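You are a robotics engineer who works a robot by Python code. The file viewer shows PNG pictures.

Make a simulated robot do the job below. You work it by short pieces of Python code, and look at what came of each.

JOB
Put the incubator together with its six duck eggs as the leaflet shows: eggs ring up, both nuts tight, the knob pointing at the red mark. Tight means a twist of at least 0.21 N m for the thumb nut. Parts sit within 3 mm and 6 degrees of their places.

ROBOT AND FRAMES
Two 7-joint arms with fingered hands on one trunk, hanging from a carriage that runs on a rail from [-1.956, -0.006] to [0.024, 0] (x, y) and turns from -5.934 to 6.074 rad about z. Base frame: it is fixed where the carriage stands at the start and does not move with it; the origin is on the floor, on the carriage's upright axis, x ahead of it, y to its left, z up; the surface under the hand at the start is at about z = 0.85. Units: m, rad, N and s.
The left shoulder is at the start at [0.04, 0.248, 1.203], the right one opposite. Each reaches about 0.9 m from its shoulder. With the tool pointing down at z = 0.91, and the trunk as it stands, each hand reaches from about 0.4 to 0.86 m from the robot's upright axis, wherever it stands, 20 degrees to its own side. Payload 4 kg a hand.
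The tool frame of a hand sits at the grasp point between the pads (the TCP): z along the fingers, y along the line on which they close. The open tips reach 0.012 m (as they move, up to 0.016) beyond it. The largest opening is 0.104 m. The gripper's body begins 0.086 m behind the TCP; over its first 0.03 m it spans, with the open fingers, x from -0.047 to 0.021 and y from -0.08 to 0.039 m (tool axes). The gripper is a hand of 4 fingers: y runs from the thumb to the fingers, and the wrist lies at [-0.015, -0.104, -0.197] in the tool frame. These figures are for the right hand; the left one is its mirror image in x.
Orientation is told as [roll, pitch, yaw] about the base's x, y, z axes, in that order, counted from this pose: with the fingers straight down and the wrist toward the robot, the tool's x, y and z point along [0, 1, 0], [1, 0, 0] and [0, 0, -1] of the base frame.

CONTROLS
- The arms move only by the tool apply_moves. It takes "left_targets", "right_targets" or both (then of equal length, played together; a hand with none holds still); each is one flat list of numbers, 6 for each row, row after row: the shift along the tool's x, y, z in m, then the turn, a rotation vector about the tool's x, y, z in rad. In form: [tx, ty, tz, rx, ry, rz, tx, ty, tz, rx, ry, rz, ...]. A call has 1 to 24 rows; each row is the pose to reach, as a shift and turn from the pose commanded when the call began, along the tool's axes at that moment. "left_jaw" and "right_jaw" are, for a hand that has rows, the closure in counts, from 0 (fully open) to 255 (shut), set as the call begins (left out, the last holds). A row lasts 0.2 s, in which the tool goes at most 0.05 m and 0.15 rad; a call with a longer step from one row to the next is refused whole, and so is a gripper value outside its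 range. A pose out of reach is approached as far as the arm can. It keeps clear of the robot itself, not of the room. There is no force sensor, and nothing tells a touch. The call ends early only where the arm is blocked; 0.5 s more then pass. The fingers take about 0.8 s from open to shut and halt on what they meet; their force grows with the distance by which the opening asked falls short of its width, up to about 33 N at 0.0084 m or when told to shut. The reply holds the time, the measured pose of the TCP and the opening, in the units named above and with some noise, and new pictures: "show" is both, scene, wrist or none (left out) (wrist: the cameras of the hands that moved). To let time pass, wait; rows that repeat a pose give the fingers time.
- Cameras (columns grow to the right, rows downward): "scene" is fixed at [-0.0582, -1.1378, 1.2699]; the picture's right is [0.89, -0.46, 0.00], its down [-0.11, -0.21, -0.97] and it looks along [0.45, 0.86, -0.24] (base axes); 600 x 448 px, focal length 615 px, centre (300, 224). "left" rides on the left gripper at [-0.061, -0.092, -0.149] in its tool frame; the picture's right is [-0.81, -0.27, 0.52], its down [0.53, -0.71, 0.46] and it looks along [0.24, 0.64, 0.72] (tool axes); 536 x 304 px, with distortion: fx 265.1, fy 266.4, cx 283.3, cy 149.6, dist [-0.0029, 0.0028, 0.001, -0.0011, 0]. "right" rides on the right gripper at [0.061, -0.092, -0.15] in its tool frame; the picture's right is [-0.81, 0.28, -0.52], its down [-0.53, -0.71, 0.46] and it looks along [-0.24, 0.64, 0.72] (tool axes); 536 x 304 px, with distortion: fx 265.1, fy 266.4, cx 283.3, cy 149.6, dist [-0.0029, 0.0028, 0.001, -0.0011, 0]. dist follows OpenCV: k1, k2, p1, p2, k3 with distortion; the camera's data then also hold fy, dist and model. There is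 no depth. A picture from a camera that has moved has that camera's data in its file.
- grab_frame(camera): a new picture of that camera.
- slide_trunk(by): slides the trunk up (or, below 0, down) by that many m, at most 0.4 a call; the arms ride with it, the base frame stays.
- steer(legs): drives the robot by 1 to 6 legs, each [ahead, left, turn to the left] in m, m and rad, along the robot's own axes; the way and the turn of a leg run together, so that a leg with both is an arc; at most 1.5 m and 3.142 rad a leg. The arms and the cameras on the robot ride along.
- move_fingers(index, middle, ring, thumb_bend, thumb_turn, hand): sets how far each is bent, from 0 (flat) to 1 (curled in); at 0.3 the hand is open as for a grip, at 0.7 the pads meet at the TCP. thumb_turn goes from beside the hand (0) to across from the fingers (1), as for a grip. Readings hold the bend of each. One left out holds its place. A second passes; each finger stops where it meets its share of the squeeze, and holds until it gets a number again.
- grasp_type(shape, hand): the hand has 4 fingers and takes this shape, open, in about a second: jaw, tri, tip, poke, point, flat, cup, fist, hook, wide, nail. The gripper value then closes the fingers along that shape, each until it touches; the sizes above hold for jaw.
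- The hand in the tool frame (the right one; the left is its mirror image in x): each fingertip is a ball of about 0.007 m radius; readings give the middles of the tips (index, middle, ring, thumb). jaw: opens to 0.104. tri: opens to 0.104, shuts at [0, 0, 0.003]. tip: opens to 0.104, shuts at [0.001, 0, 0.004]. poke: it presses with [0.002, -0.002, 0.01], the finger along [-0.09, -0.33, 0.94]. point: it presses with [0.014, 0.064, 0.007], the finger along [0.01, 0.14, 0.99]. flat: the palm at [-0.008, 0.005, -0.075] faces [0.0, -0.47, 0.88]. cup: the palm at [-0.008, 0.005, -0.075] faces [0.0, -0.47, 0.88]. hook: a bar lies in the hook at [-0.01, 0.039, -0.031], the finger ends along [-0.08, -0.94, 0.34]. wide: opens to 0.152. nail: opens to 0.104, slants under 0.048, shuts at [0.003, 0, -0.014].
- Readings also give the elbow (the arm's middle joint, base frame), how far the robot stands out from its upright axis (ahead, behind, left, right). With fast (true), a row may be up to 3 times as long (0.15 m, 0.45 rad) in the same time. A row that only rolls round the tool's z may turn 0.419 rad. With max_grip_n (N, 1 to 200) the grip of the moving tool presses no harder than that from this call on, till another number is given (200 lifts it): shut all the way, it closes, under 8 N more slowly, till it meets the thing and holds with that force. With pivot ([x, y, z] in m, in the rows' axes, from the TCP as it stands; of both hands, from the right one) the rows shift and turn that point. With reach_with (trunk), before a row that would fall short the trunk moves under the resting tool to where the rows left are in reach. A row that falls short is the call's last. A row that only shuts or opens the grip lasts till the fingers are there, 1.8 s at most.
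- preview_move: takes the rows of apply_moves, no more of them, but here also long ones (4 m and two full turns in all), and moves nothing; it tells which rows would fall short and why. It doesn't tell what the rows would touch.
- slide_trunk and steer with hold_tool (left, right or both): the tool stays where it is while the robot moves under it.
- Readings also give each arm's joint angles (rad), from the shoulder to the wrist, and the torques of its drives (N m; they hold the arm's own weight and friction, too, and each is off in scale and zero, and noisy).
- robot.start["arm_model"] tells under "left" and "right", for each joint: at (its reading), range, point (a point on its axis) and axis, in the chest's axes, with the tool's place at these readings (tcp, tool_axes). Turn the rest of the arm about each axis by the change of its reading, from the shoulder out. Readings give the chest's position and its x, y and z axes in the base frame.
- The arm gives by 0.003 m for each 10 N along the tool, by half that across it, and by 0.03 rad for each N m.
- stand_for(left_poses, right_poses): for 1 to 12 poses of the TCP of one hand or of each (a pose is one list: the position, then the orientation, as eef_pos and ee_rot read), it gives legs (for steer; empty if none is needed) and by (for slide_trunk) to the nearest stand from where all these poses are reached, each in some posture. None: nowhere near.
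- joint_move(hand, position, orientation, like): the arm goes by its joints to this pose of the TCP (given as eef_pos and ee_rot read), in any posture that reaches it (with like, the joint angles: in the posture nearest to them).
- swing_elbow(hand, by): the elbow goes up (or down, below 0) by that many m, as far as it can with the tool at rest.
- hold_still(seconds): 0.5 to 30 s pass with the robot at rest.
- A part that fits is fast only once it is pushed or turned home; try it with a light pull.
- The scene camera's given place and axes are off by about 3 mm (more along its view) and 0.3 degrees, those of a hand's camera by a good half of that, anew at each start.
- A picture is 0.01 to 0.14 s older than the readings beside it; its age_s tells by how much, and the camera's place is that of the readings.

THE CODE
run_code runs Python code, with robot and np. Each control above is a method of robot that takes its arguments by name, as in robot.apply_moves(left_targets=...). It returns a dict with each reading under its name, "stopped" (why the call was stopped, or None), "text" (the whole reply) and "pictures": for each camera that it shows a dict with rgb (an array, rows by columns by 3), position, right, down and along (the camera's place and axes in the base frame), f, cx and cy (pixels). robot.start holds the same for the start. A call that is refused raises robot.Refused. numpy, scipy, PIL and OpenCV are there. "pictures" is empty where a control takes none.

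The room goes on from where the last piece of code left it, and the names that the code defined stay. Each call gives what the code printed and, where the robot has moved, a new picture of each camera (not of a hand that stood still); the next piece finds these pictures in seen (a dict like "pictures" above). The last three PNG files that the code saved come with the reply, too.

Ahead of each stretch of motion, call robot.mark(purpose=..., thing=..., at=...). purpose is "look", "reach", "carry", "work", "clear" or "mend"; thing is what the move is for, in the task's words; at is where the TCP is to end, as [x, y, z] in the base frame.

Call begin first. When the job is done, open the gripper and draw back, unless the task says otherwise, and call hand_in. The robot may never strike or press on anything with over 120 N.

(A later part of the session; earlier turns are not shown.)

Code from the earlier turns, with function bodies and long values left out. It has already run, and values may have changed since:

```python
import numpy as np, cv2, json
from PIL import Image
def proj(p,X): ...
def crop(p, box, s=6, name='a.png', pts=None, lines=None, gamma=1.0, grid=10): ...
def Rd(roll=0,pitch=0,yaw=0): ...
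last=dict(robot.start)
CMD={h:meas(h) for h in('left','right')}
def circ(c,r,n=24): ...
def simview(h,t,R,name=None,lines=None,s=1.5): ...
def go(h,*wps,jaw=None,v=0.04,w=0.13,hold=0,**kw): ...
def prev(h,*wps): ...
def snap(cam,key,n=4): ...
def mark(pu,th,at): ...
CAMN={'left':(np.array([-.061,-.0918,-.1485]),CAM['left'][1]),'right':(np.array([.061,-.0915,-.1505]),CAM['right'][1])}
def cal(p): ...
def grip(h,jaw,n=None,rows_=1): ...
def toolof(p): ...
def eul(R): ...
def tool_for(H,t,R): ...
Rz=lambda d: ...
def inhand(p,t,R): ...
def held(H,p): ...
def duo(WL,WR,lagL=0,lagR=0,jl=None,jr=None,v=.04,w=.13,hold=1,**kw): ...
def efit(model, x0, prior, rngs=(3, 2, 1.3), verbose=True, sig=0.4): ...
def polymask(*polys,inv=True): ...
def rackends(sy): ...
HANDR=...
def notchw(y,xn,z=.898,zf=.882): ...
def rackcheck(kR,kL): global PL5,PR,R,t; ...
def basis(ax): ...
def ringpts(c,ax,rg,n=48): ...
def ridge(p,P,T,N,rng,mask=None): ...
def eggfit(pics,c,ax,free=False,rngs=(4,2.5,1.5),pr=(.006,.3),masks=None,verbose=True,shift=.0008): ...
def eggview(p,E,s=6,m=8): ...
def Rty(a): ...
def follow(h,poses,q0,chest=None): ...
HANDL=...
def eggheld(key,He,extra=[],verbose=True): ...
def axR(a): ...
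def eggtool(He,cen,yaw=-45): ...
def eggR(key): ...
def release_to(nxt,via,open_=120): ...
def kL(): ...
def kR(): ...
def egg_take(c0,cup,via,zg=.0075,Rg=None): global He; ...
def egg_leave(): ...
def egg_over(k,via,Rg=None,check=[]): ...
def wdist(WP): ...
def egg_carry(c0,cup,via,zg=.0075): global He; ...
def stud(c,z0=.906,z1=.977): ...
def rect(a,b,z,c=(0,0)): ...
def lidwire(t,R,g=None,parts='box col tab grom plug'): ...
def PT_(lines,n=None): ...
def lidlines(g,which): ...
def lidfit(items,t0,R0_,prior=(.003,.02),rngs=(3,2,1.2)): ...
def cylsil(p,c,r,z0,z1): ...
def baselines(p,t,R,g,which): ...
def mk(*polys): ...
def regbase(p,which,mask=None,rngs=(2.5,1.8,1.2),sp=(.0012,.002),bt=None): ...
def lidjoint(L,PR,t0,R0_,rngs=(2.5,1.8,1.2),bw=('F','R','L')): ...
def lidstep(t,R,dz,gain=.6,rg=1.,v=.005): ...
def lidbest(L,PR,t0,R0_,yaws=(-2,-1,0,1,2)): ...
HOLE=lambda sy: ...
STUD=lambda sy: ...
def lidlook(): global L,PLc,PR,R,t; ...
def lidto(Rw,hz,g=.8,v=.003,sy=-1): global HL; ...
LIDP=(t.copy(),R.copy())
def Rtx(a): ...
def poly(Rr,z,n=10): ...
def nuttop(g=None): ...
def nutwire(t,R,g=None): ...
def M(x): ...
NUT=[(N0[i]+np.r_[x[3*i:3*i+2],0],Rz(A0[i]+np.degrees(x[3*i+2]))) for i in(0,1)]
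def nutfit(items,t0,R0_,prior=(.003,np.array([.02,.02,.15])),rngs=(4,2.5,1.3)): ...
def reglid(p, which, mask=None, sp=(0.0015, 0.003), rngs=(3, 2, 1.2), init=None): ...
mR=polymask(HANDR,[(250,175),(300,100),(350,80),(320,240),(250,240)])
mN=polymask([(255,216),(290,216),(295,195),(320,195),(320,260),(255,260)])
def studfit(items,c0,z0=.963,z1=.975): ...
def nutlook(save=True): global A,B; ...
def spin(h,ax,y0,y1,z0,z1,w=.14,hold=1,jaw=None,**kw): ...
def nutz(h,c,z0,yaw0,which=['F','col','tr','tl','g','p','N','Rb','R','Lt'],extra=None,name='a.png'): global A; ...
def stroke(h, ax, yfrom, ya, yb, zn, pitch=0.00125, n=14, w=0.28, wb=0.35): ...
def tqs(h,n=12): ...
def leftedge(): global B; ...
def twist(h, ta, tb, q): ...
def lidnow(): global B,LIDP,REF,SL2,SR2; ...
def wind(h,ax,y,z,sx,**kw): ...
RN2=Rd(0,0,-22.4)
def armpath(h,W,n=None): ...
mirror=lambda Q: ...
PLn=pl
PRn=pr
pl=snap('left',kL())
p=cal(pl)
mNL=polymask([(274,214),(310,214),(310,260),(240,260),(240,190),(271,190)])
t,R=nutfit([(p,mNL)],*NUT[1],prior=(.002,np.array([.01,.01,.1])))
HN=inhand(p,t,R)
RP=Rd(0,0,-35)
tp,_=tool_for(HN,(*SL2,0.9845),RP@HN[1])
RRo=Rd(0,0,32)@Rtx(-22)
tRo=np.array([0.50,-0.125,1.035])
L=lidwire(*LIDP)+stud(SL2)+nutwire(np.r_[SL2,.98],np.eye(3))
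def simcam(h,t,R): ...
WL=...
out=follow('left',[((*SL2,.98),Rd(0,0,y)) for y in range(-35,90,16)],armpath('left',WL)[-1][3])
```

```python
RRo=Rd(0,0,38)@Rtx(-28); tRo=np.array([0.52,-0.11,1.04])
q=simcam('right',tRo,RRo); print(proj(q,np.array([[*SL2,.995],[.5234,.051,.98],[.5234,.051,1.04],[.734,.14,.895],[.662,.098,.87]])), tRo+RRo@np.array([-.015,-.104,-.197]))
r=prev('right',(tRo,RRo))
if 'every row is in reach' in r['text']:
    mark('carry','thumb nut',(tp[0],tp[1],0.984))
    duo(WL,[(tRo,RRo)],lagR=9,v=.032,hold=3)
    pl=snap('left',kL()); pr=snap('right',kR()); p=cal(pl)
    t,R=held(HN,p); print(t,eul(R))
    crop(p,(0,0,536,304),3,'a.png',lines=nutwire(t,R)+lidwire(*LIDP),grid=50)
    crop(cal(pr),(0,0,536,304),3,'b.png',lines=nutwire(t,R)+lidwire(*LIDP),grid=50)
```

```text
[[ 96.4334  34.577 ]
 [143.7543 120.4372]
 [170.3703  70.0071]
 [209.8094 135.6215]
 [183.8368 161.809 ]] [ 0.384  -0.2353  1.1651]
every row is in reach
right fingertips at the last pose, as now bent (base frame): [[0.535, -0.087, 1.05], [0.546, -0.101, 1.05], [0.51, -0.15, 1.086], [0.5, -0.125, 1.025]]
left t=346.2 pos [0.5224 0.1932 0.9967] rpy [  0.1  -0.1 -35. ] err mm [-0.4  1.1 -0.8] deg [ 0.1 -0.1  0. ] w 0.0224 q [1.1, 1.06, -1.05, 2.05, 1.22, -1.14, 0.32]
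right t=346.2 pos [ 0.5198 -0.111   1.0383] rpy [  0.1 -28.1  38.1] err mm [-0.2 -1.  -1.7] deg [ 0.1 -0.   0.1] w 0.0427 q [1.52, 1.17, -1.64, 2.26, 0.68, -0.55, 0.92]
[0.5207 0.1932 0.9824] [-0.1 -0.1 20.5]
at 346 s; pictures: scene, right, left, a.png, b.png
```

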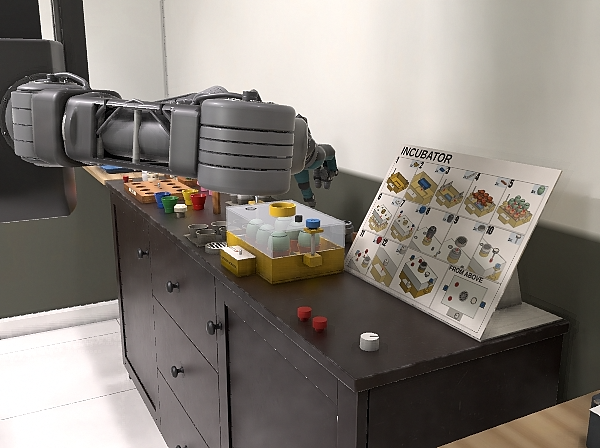

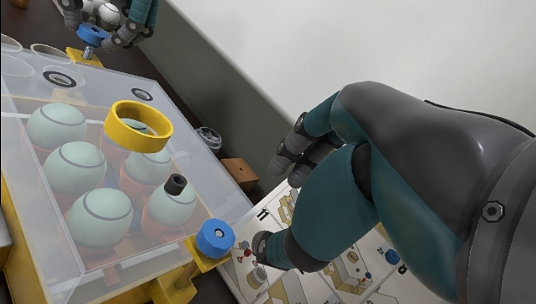

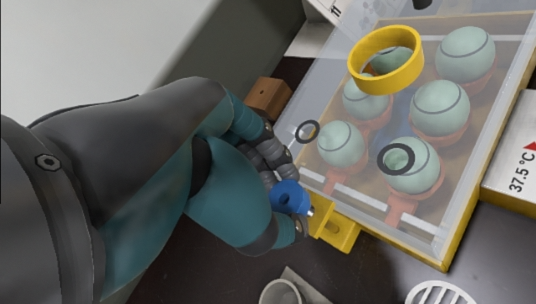

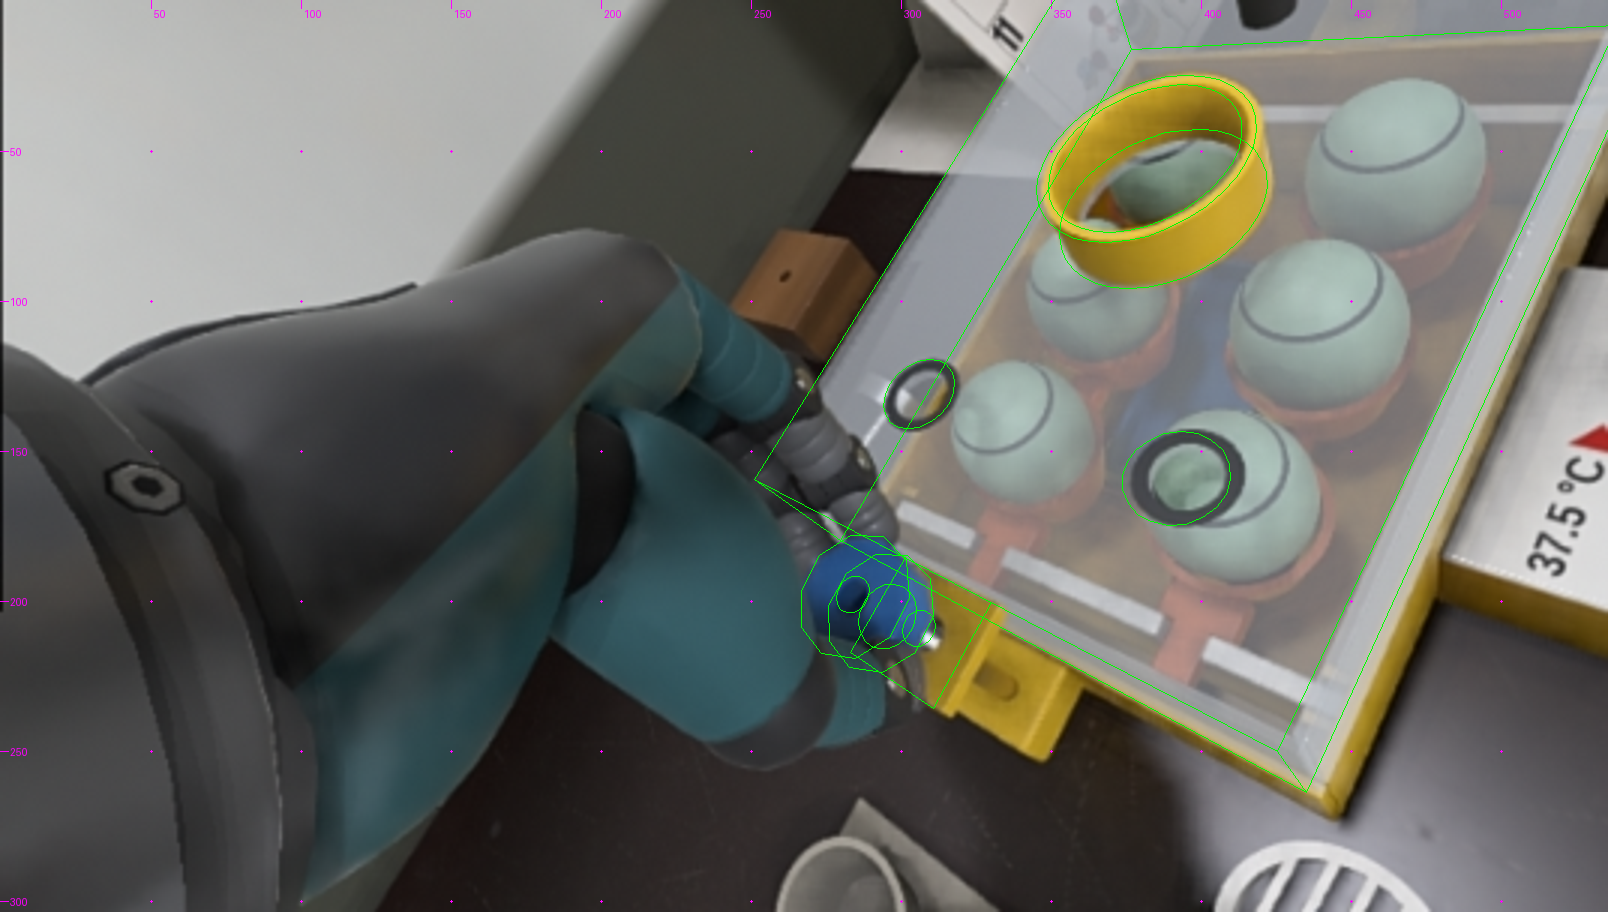

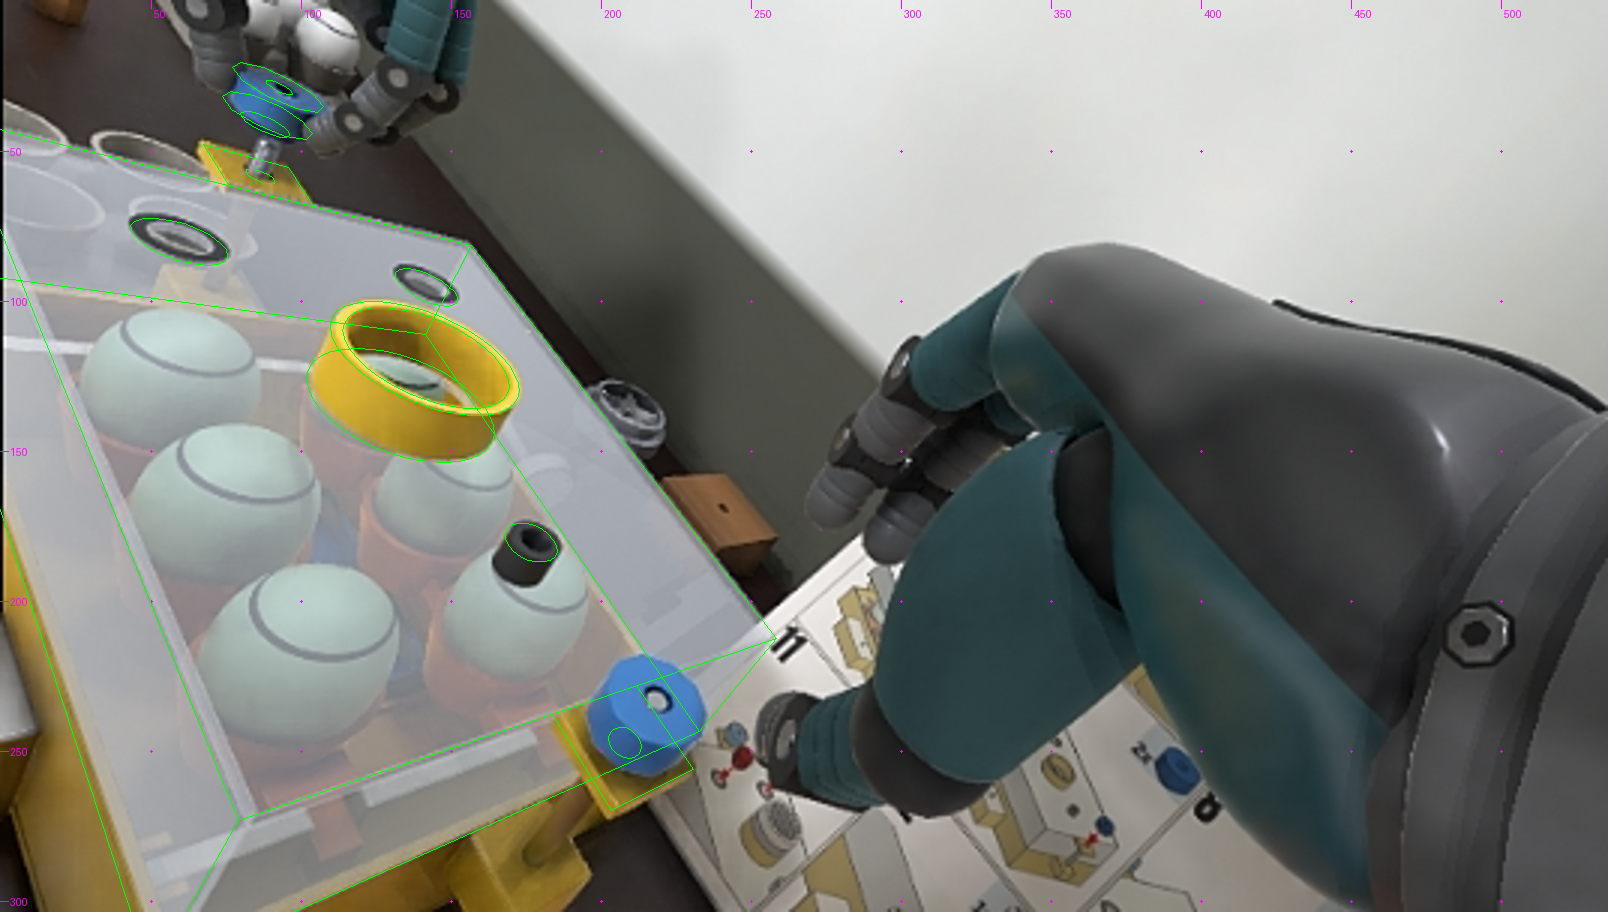

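```python
mL=polymask(HANDL,[(225,85),(275,115),(302,175),(315,195),(313,215),(308,245),(240,250)])
A=reglid(pl,['F','col','tl','p','N','Lt'],mL,rngs=(6,4,2,1.2),sp=(.002,.004))
mRo=polymask(HANDR,[(190,215),(240,215),(240,262),(190,262)])
B0=reglid(pr,['F','col','tl','p','g','Lt','R'],mRo); B=B0
t0,R0=held(HN,A); print(t0)
t,R=nutfit([(A,mNL),(B,None)],t0,R0,prior=(.003,np.array([.03,.03,.1])))
print(t,eul(R))
c=studfit([(A,(.9615,.9655)),(B,(.9635,.9755))],SL2); print(c,SL2)
crop(A,(250,160,350,260),10,'a.png',lines=nutwire(t,R)+cylsil(A,c,.004,.961,.977)+lidwire(*LIDP,parts='tab'))
crop(B,(55,10,125,80),14,'b.png',lines=nutwire(t,R)+cylsil(B,c,.004,.961,.977)+lidwire(*LIDP,parts='tab')+[circ((*c,.977),.004,16)],gamma=.8)
crop(A,(240,0,536,304),4.5,'c.png',lines=lidwire(*LIDP),grid=50)
```

```text
n [(228, 248, 0.22)]
sd [0.0004 0.0006 0.0004 0.0024 0.002  0.0017]
reg [-2.2  1.2  2.6  8.3  3.8  5.4]
n [(289, 292, 0.21)]
sd [0.0005 0.0005 0.0006 0.0018 0.0017 0.001 ]
reg [-1.5 -0.6 -1.5 -3.4  4.8 -2.4]
[0.5238 0.1933 0.9813]
n [(48, 48, 0.35), (70, 70, 0.23)]
sd [0.0003 0.0003 0.0002 0.0148 0.0136 0.0501]
[0.5241 0.1942 0.9809] [ 1.3 -1.2 20.9]
n [(6, 8, 0.27), (24, 24, 0.35)]
sd [0.0003 0.0003]
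[0.5241 0.1903] [0.5241 0.1913]
at 346 s; pictures: a.png, b.png, c.png
```

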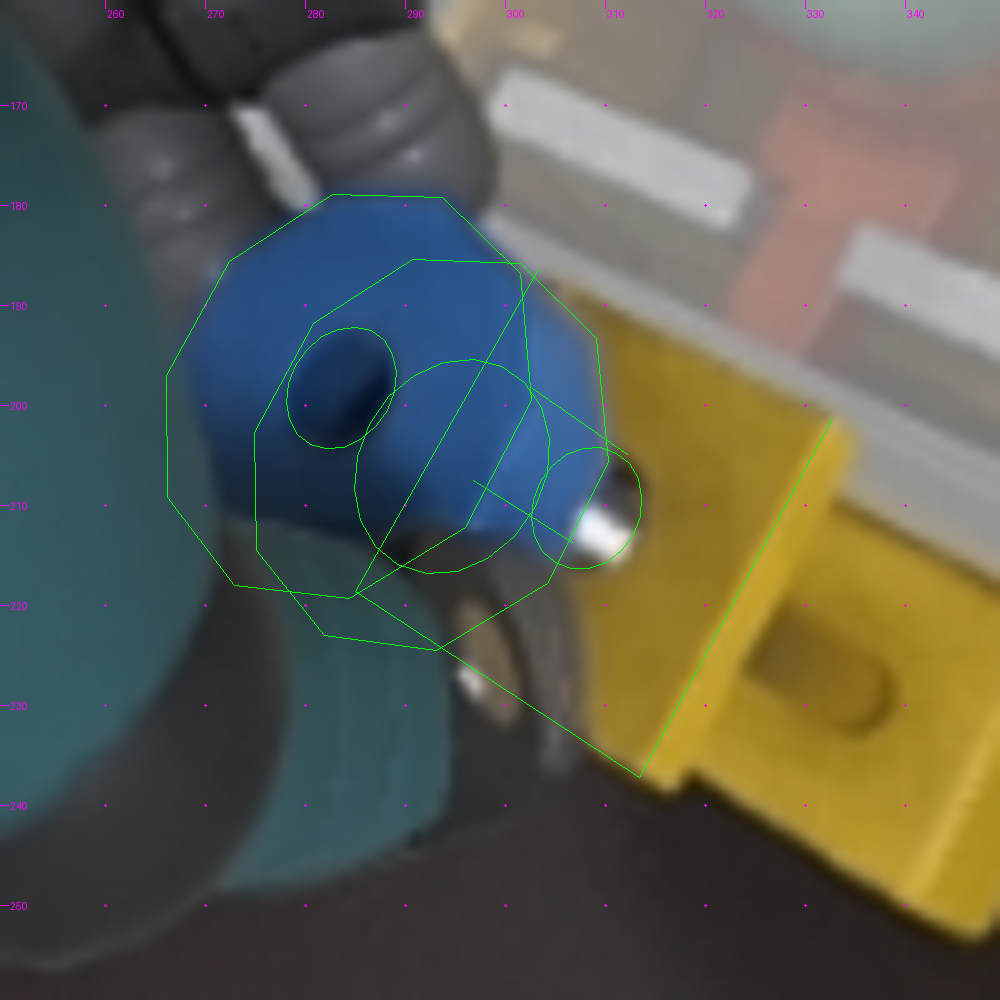

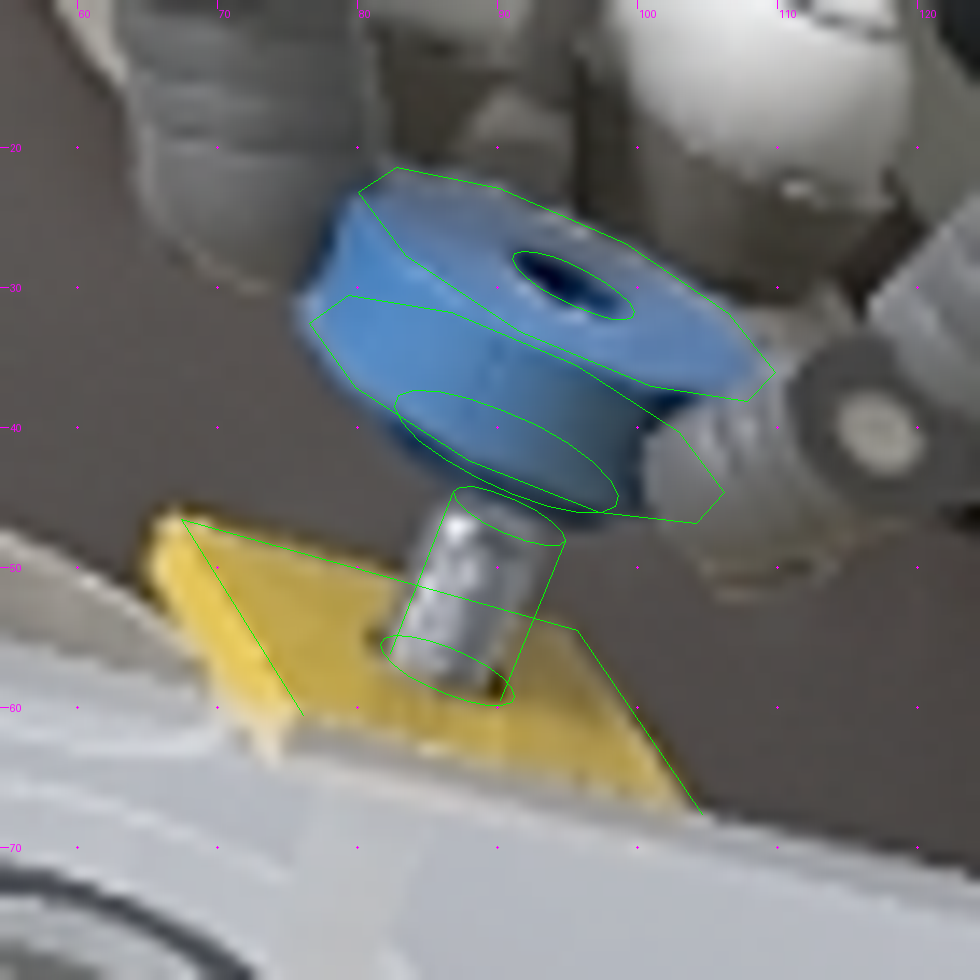

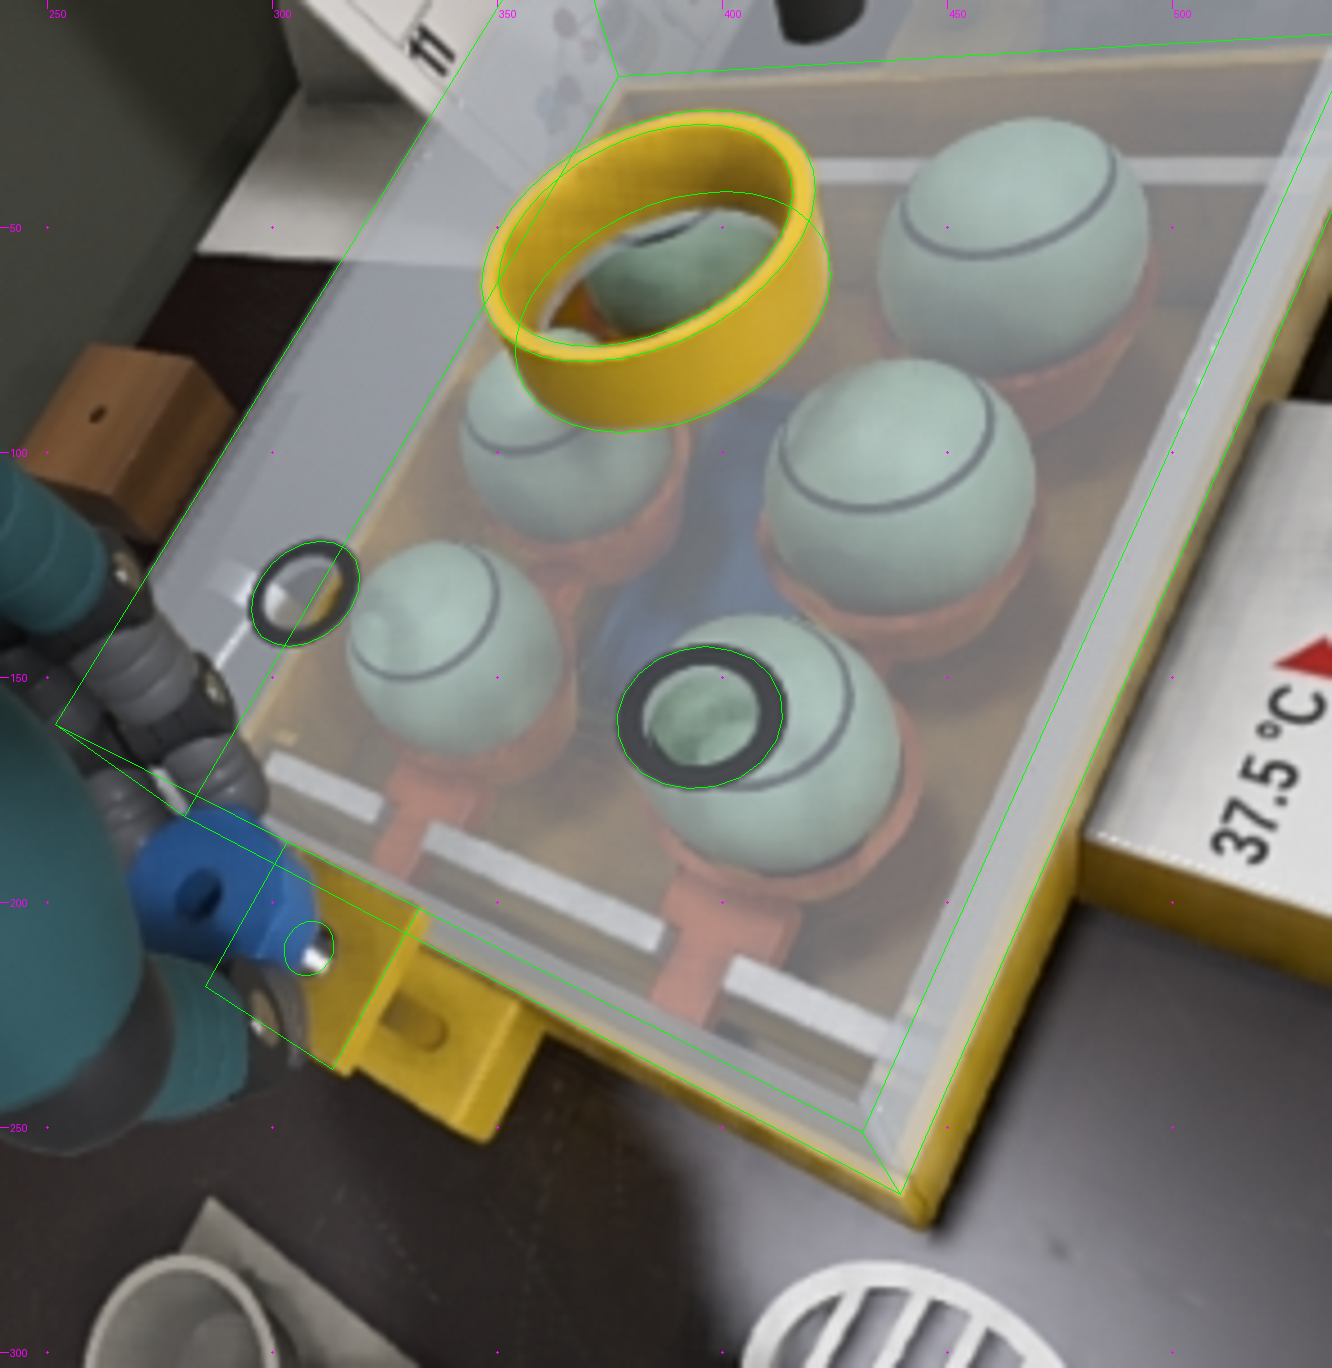

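```python
SL2=np.array([.5241,.1909]); HN=inhand(A,t,R)
def nutlookL():
    global A,B
    pl=snap('left',kL()); pr=snap('right',kR())
    A=reglid(pl,['F','col','tl','p','N','Lt'],mL,rngs=(6,4,2,1.2),sp=(.002,.004))
    B=dict(B0); B['rgb']=pr['rgb']
    t0,R0=held(HN,A); print('held',t0,eul(R0))
    t,R=nutfit([(A,mNL),(B,None)],t0,R0,prior=(.003,np.array([.03,.03,.1])))
    print('nut',t,eul(R),'off mm',((t[:2]-SL2)*1000).round(2))
    im=Image.new('RGB',(1880,900)); im.paste(crop(A,(250,160,350,260),9,None,lines=nutwire(t,R)+cylsil(A,SL2,.004,.961,.977)),(0,0))
    im.paste(crop(B,(55,10,125,74),14,None,lines=nutwire(t,R)+cylsil(B,SL2,.004,.961,.977),gamma=.8),(900,0)); im.save('a.png')
    return t,R
go('left',(CMD['left'][0]+[0,-.0026,-.002],None),v=.003,hold=3); print(last['left_joint torques'],last['left_fingertips'])
t,R=nutlookL()
```

```text
left t=347.3 pos [0.5231 0.1897 0.9951] rpy [  0.1  -0.1 -35. ] err mm [ 0.3  0.2 -0.4] deg [ 0.1 -0.1  0. ] w 0.0218 q [1.1, 1.06, -1.06, 2.04, 1.21, -1.14, 0.33]
[14.73, 3.7, 8.47, 3.56, 0.0, 0.78, -0.18] [[-0.0083, 0.017, 0.0041], [0.0082, 0.0173, 0.0032], [0.0249, -0.0041, -0.066], [-0.0003, -0.0191, 0.0034]]
n [(227, 247, 0.23)]
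sd [0.0004 0.0006 0.0004 0.0024 0.002  0.0017]
reg [-0.8  2.   3.5  8.4  3.6  4.5]
held [0.525  0.1916 0.9786] [ 1.4 -1.2 20.9]
n [(47, 48, 0.24), (70, 70, 0.29)]
sd [0.0003 0.0003 0.0002 0.0154 0.0137 0.0481]
nut [0.5251 0.1917 0.9787] [ 1.7 -1.  19.7] off mm [0.96 0.78]
at 347 s; pictures: scene, a.png
```

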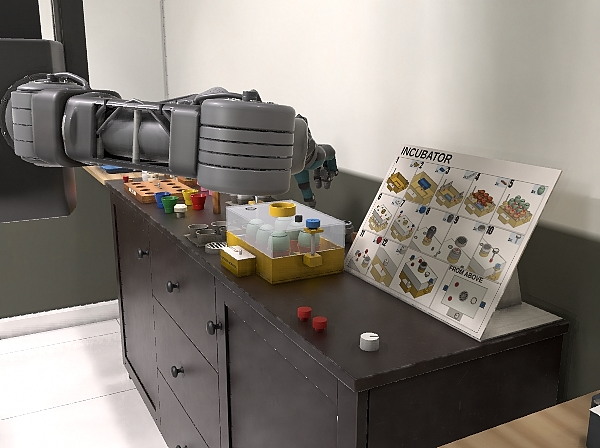

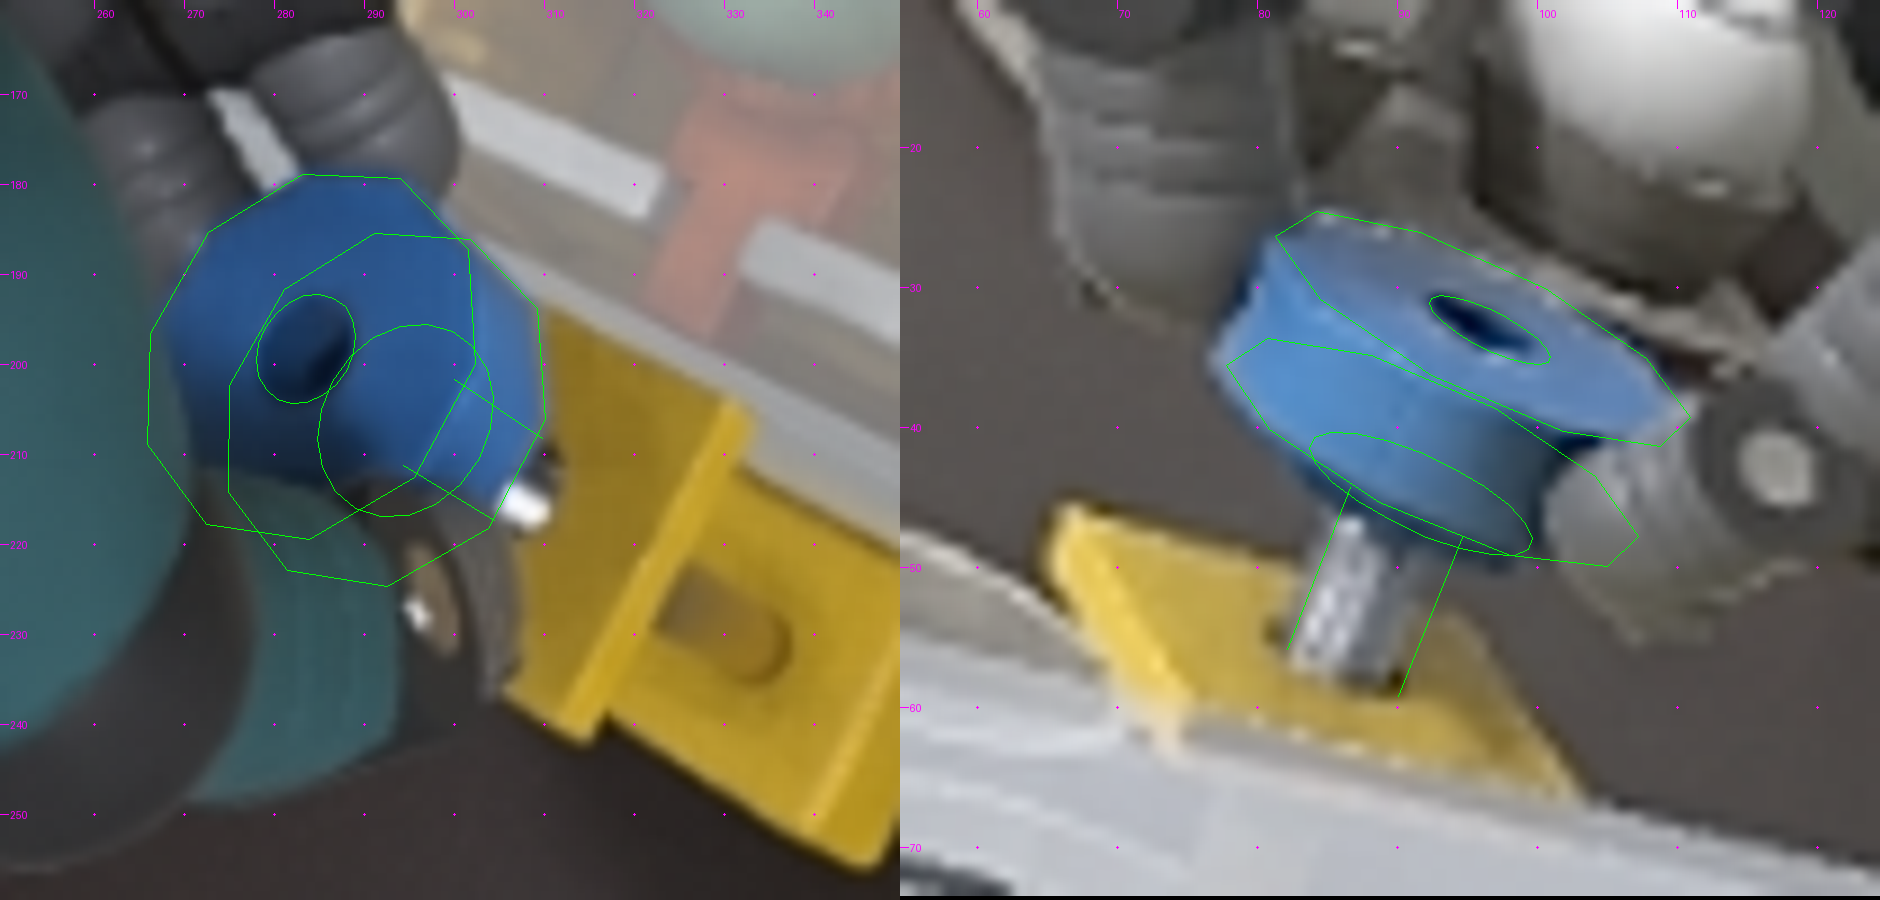

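```python
c0=CMD['left'][0]+[-.0007,-.0005,-.001]
go('left',(c0,None),(c0+[0,0,-.005],None),v=.0015,hold=2); print(last['left_joint torques'],last['left_fingertips'])
t,R=nutlookL()
```

```text
left t=349.0 pos [0.5225 0.1903 0.9893] rpy [  0.1   0.1 -34.8] err mm [ 0.4  1.3 -0.2] deg [ 0.1 -0.   0.2] w 0.0214 q [1.09, 1.06, -1.06, 2.05, 1.2, -1.13, 0.33]
[14.7, 2.82, 8.38, 3.38, 0.21, 0.83, -0.15] [[-0.0091, 0.016, 0.0038], [0.0082, 0.0173, 0.0032], [0.0249, -0.0041, -0.066], [-0.0003, -0.0191, 0.0034]]
n [(214, 247, 0.24)]
sd [0.0004 0.0006 0.0004 0.0026 0.002  0.0018]
reg [-0.3  1.9  1.7  6.2  2.6  0.7]
held [0.5228 0.1918 0.9731] [ 1.4 -1.2 21.3]
n [(48, 48, 0.22), (69, 70, 0.31)]
sd [0.0003 0.0003 0.0002 0.015  0.0143 0.0494]
nut [0.5227 0.1922 0.9736] [ 2.9 -1.6 21.2] off mm [-1.39  1.28]
at 349 s; pictures: scene, left, a.png
```

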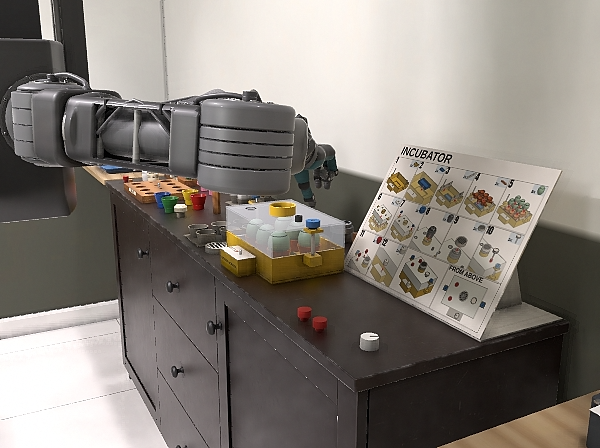

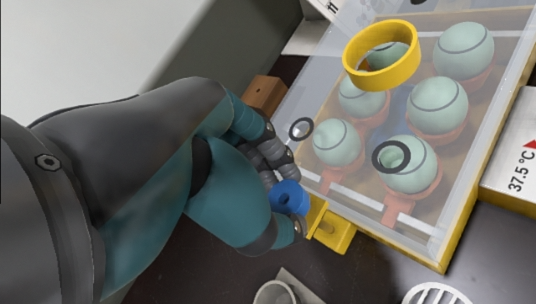

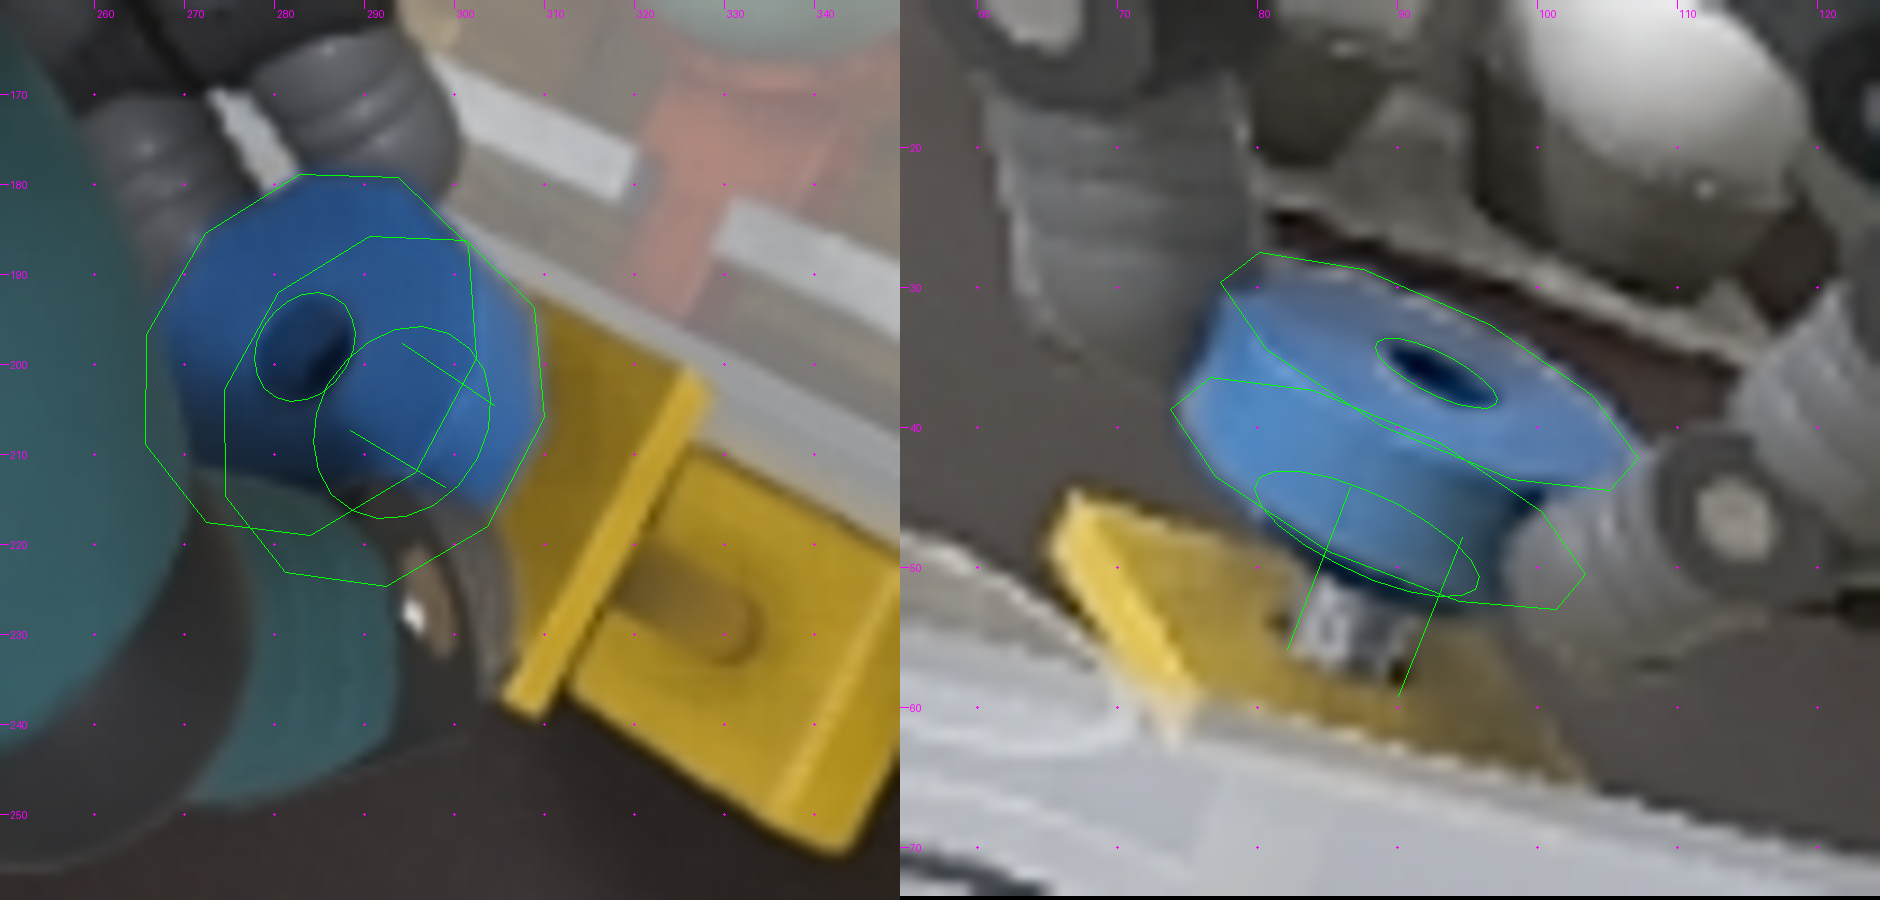

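```python
def nutlookL():
    global A,B
    pl=snap('left',kL()); pr=snap('right',kR())
    A=reglid(pl,['F','col','tl','p','N','Lt'],mL,rngs=(6,4,2,1.2),sp=(.002,.004))
    B=dict(B0); B['rgb']=pr['rgb']; B=reglid(B,['F','col','p','g','Lt','R'],mRo,init=B,sp=(.0008,.0015))
    t0,R0=held(HN,A); print('held',t0,eul(R0))
    t,R=nutfit([(A,mNL),(B,None)],t0,R0,prior=(.003,np.array([.03,.03,.1])))
    print('nut',t,eul(R),'off mm',((t[:2]-SL2)*1000).round(2))
    im=Image.new('RGB',(1880,900)); im.paste(crop(A,(250,160,350,260),9,None,lines=nutwire(t,R)+cylsil(A,SL2,.004,.961,.977)),(0,0))
    im.paste(crop(B,(55,10,125,74),14,None,lines=nutwire(t,R)+cylsil(B,SL2,.004,.961,.977),gamma=.8),(900,0)); im.save('a.png')
    return t,R
c0=CMD['left'][0]+[.0005,-.0004,-.001]
go('left',(c0,None),(c0+[0,0,-.0045],None),v=.0015,hold=2); print(last['left_joint torques'],last['left_fingertips'])
t,R=nutlookL()
```

```text
left t=350.5 pos [0.5223 0.1889 0.9841] rpy [  0.2   0.1 -34.8] err mm [-0.3  0.3  0.1] deg [ 0.2 -0.1  0.2] w 0.0214 q [1.08, 1.05, -1.06, 2.04, 1.19, -1.12, 0.33]
[14.25, 2.45, 7.6, 4.3, 0.29, 1.12, -0.1] [[-0.0091, 0.016, 0.0038], [0.0087, 0.0185, 0.0026], [0.0249, -0.0041, -0.066], [-0.0004, -0.0201, 0.003]]
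n [(221, 247, 0.27)]
sd [0.0004 0.0006 0.0004 0.0025 0.002  0.0018]
reg [-0.3  2.9  2.3  6.7  4.6  0. ]
n [(254, 256, 0.19)]
sd [0.0004 0.0003 0.0004 0.0012 0.0011 0.001 ]
reg [-0.7 -0.2 -0.  -1.1  0.4 -2. ]
held [0.5243 0.1915 0.9673] [ 1.4 -1.2 21.2]
n [(47, 48, 0.23), (70, 70, 0.29)]
sd [0.0003 0.0003 0.0002 0.016  0.0138 0.0453]
nut [0.5244 0.1921 0.9673] [ 2.3 -2.7 20.6] off mm [0.28 1.17]
at 351 s; pictures: scene, left, a.png
```

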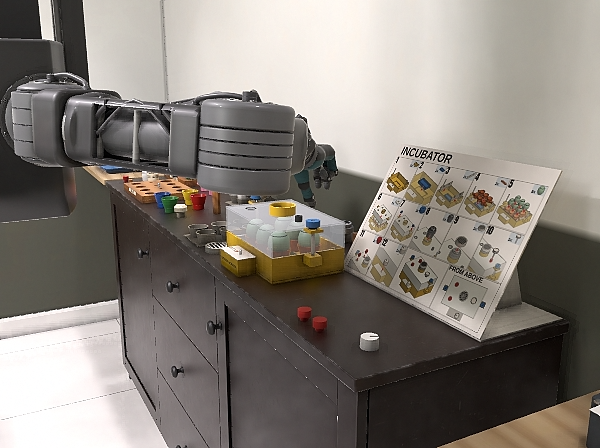

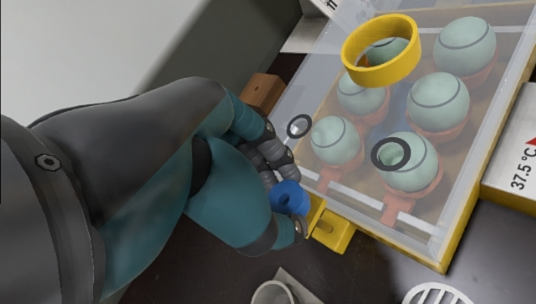

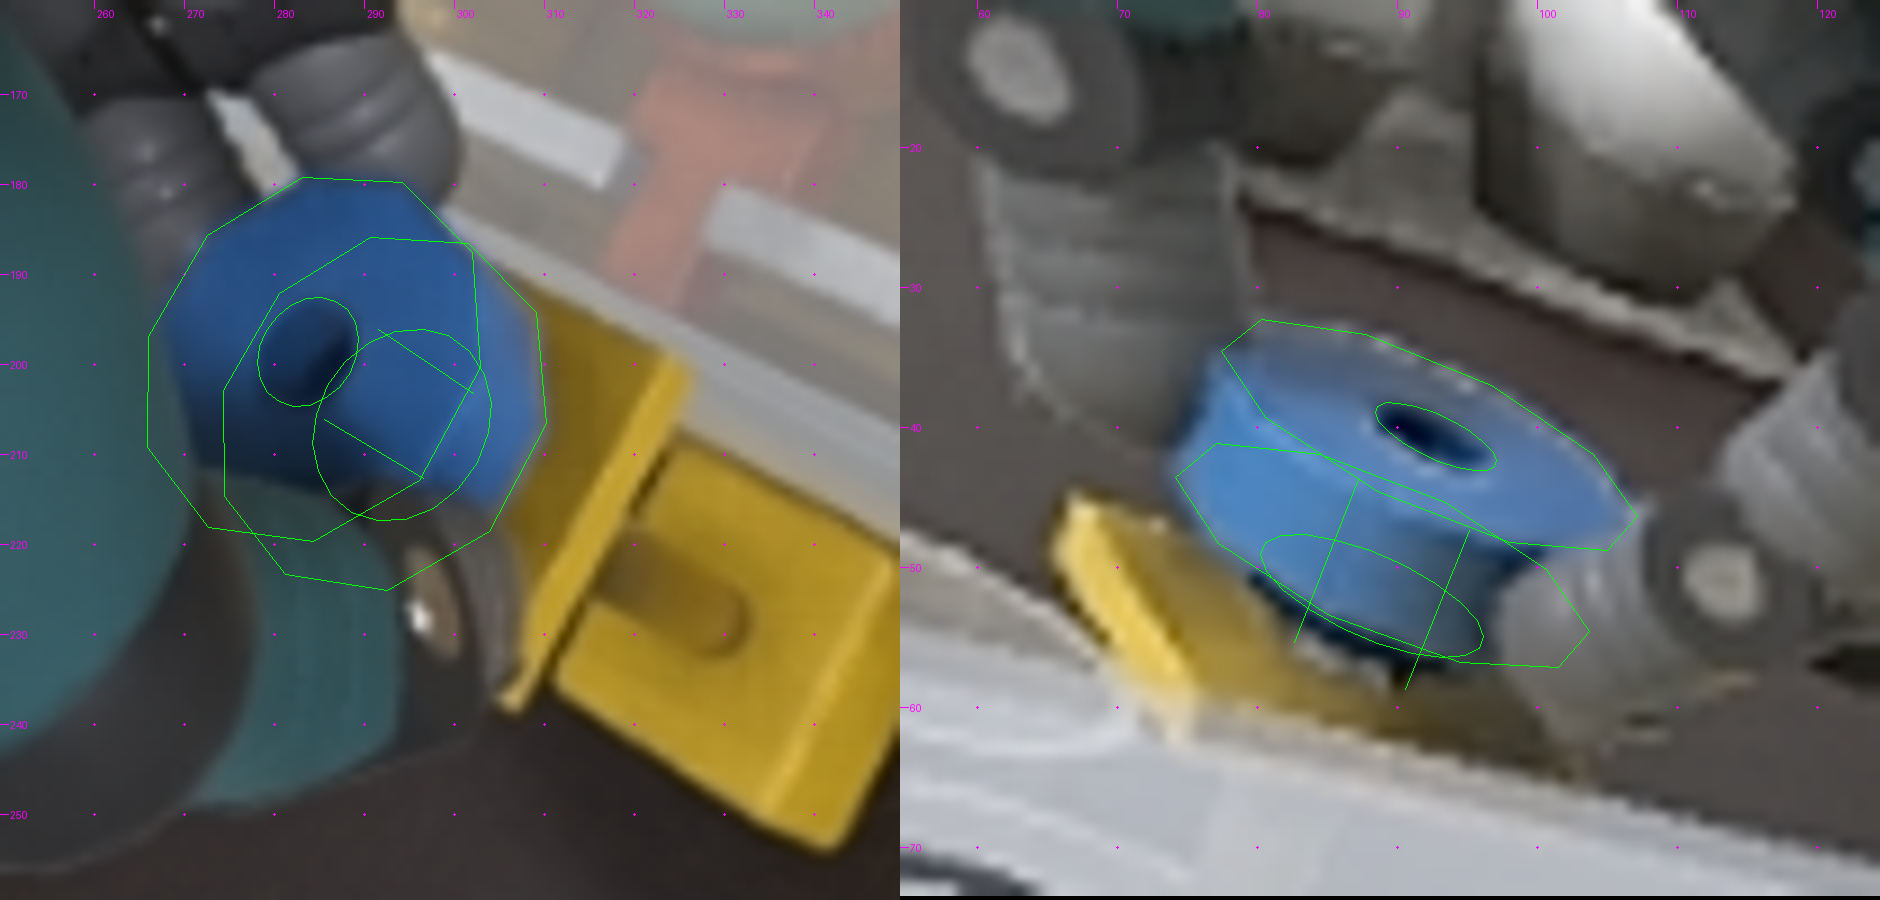

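```python
AXL=CMD['left'][0][:2]+[0.0,0.0002]; z=CMD['left'][0][2]; print(AXL,z)
mark('work','thumb nut',(*AXL,z-.002))
go('left',((*AXL,z-.0015),None),v=.0015,quiet=True)
spin('left',AXL,-35,-161,z-.0015,z-.002,w=.18,hold=2)
print(last['left_joint torques'],last['left_fingertips'])
def rightpic():
    global B
    pr=snap('right',kR()); B=dict(B0); B['rgb']=pr['rgb']; return B
crop(rightpic(),(55,10,125,74),14,'b.png',gamma=.8)
def nutz(h,c,z0,yaw0,which=['F','col','tr','tl','g','p','N','Rb','R','Lt'],name='a.png'):
    global A
    p=snap(h,kR() if h=='right' else kL())
    A=reglid(p,which,mR if h=='right' else mL,rngs=(5,3,2,1.2),sp=(.002,.004))
    P_,T_=PT_(nuttop()); t0=np.array([*c,z0]); R0=Rz(yaw0)
    mk=mN if h=='right' else mNL
    k=mk(proj(A,t0+P_@R0.T)); P_,T_=P_[k],T_[k]
    def M(x):
        R=Rz(np.degrees(x[3]))@R0; return [(A,t0+x[:3]+P_@R.T,T_@R.T)]
    x=efit(M,np.zeros(4),[.0003,.0003,.003,.2],(4,2.5,1.3))
    t=t0+x[:3]; yw=yaw0+np.degrees(x[3]); print('nut',t,'yaw',round(yw,1),'tool',toolof(A)[0],'cmd',CMD[h][0])
    u=proj(A,t[None])[0]
    if name: crop(A,(u[0]-55,u[1]-60,u[0]+55,u[1]+50),9,name,lines=nutwire(t,Rz(yw))+lidwire(*LIDP,parts='tab'))
    return t,yw
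SL2=np.array([.5241,.1914])
t,yw=nutz('left',SL2,.966,21-126)
```

```text
[0.5226 0.1888] 0.9839870686206592
left t=354.5 pos [0.5213 0.1919 0.9816] rpy [   0.    -0.1 -161.1] err mm [-1.3  3.1 -0.4] deg [-0.   0.1 -0.1] w 0.0208 q [1.43, 0.57, -1.4, 1.23, 2.0, -1.95, -2.04]
[22.04, -2.79, 8.2, 3.58, 1.21, 0.86, -0.29] [[-0.0077, 0.0156, 0.0036], [0.0077, 0.0186, 0.0045], [0.0249, -0.0041, -0.066], [0.0001, -0.0182, 0.0029]]
n [(46, 137, 0.45)]
sd [0.0006 0.0009 0.001  0.0034 0.0029 0.0028]
reg [ 2.4 -0.5 -1.3 -0.1 -0.4  2.9]
n [(11, 42, 0.24)]
sd [0.0003 0.0003 0.0007 0.1196]
nut [0.5241 0.1914 0.9651] yaw -99.2 tool [0.5219 0.1962 0.9816] cmd [0.5226 0.1888 0.982 ]
at 354 s; pictures: scene, left, b.png, a.png
```

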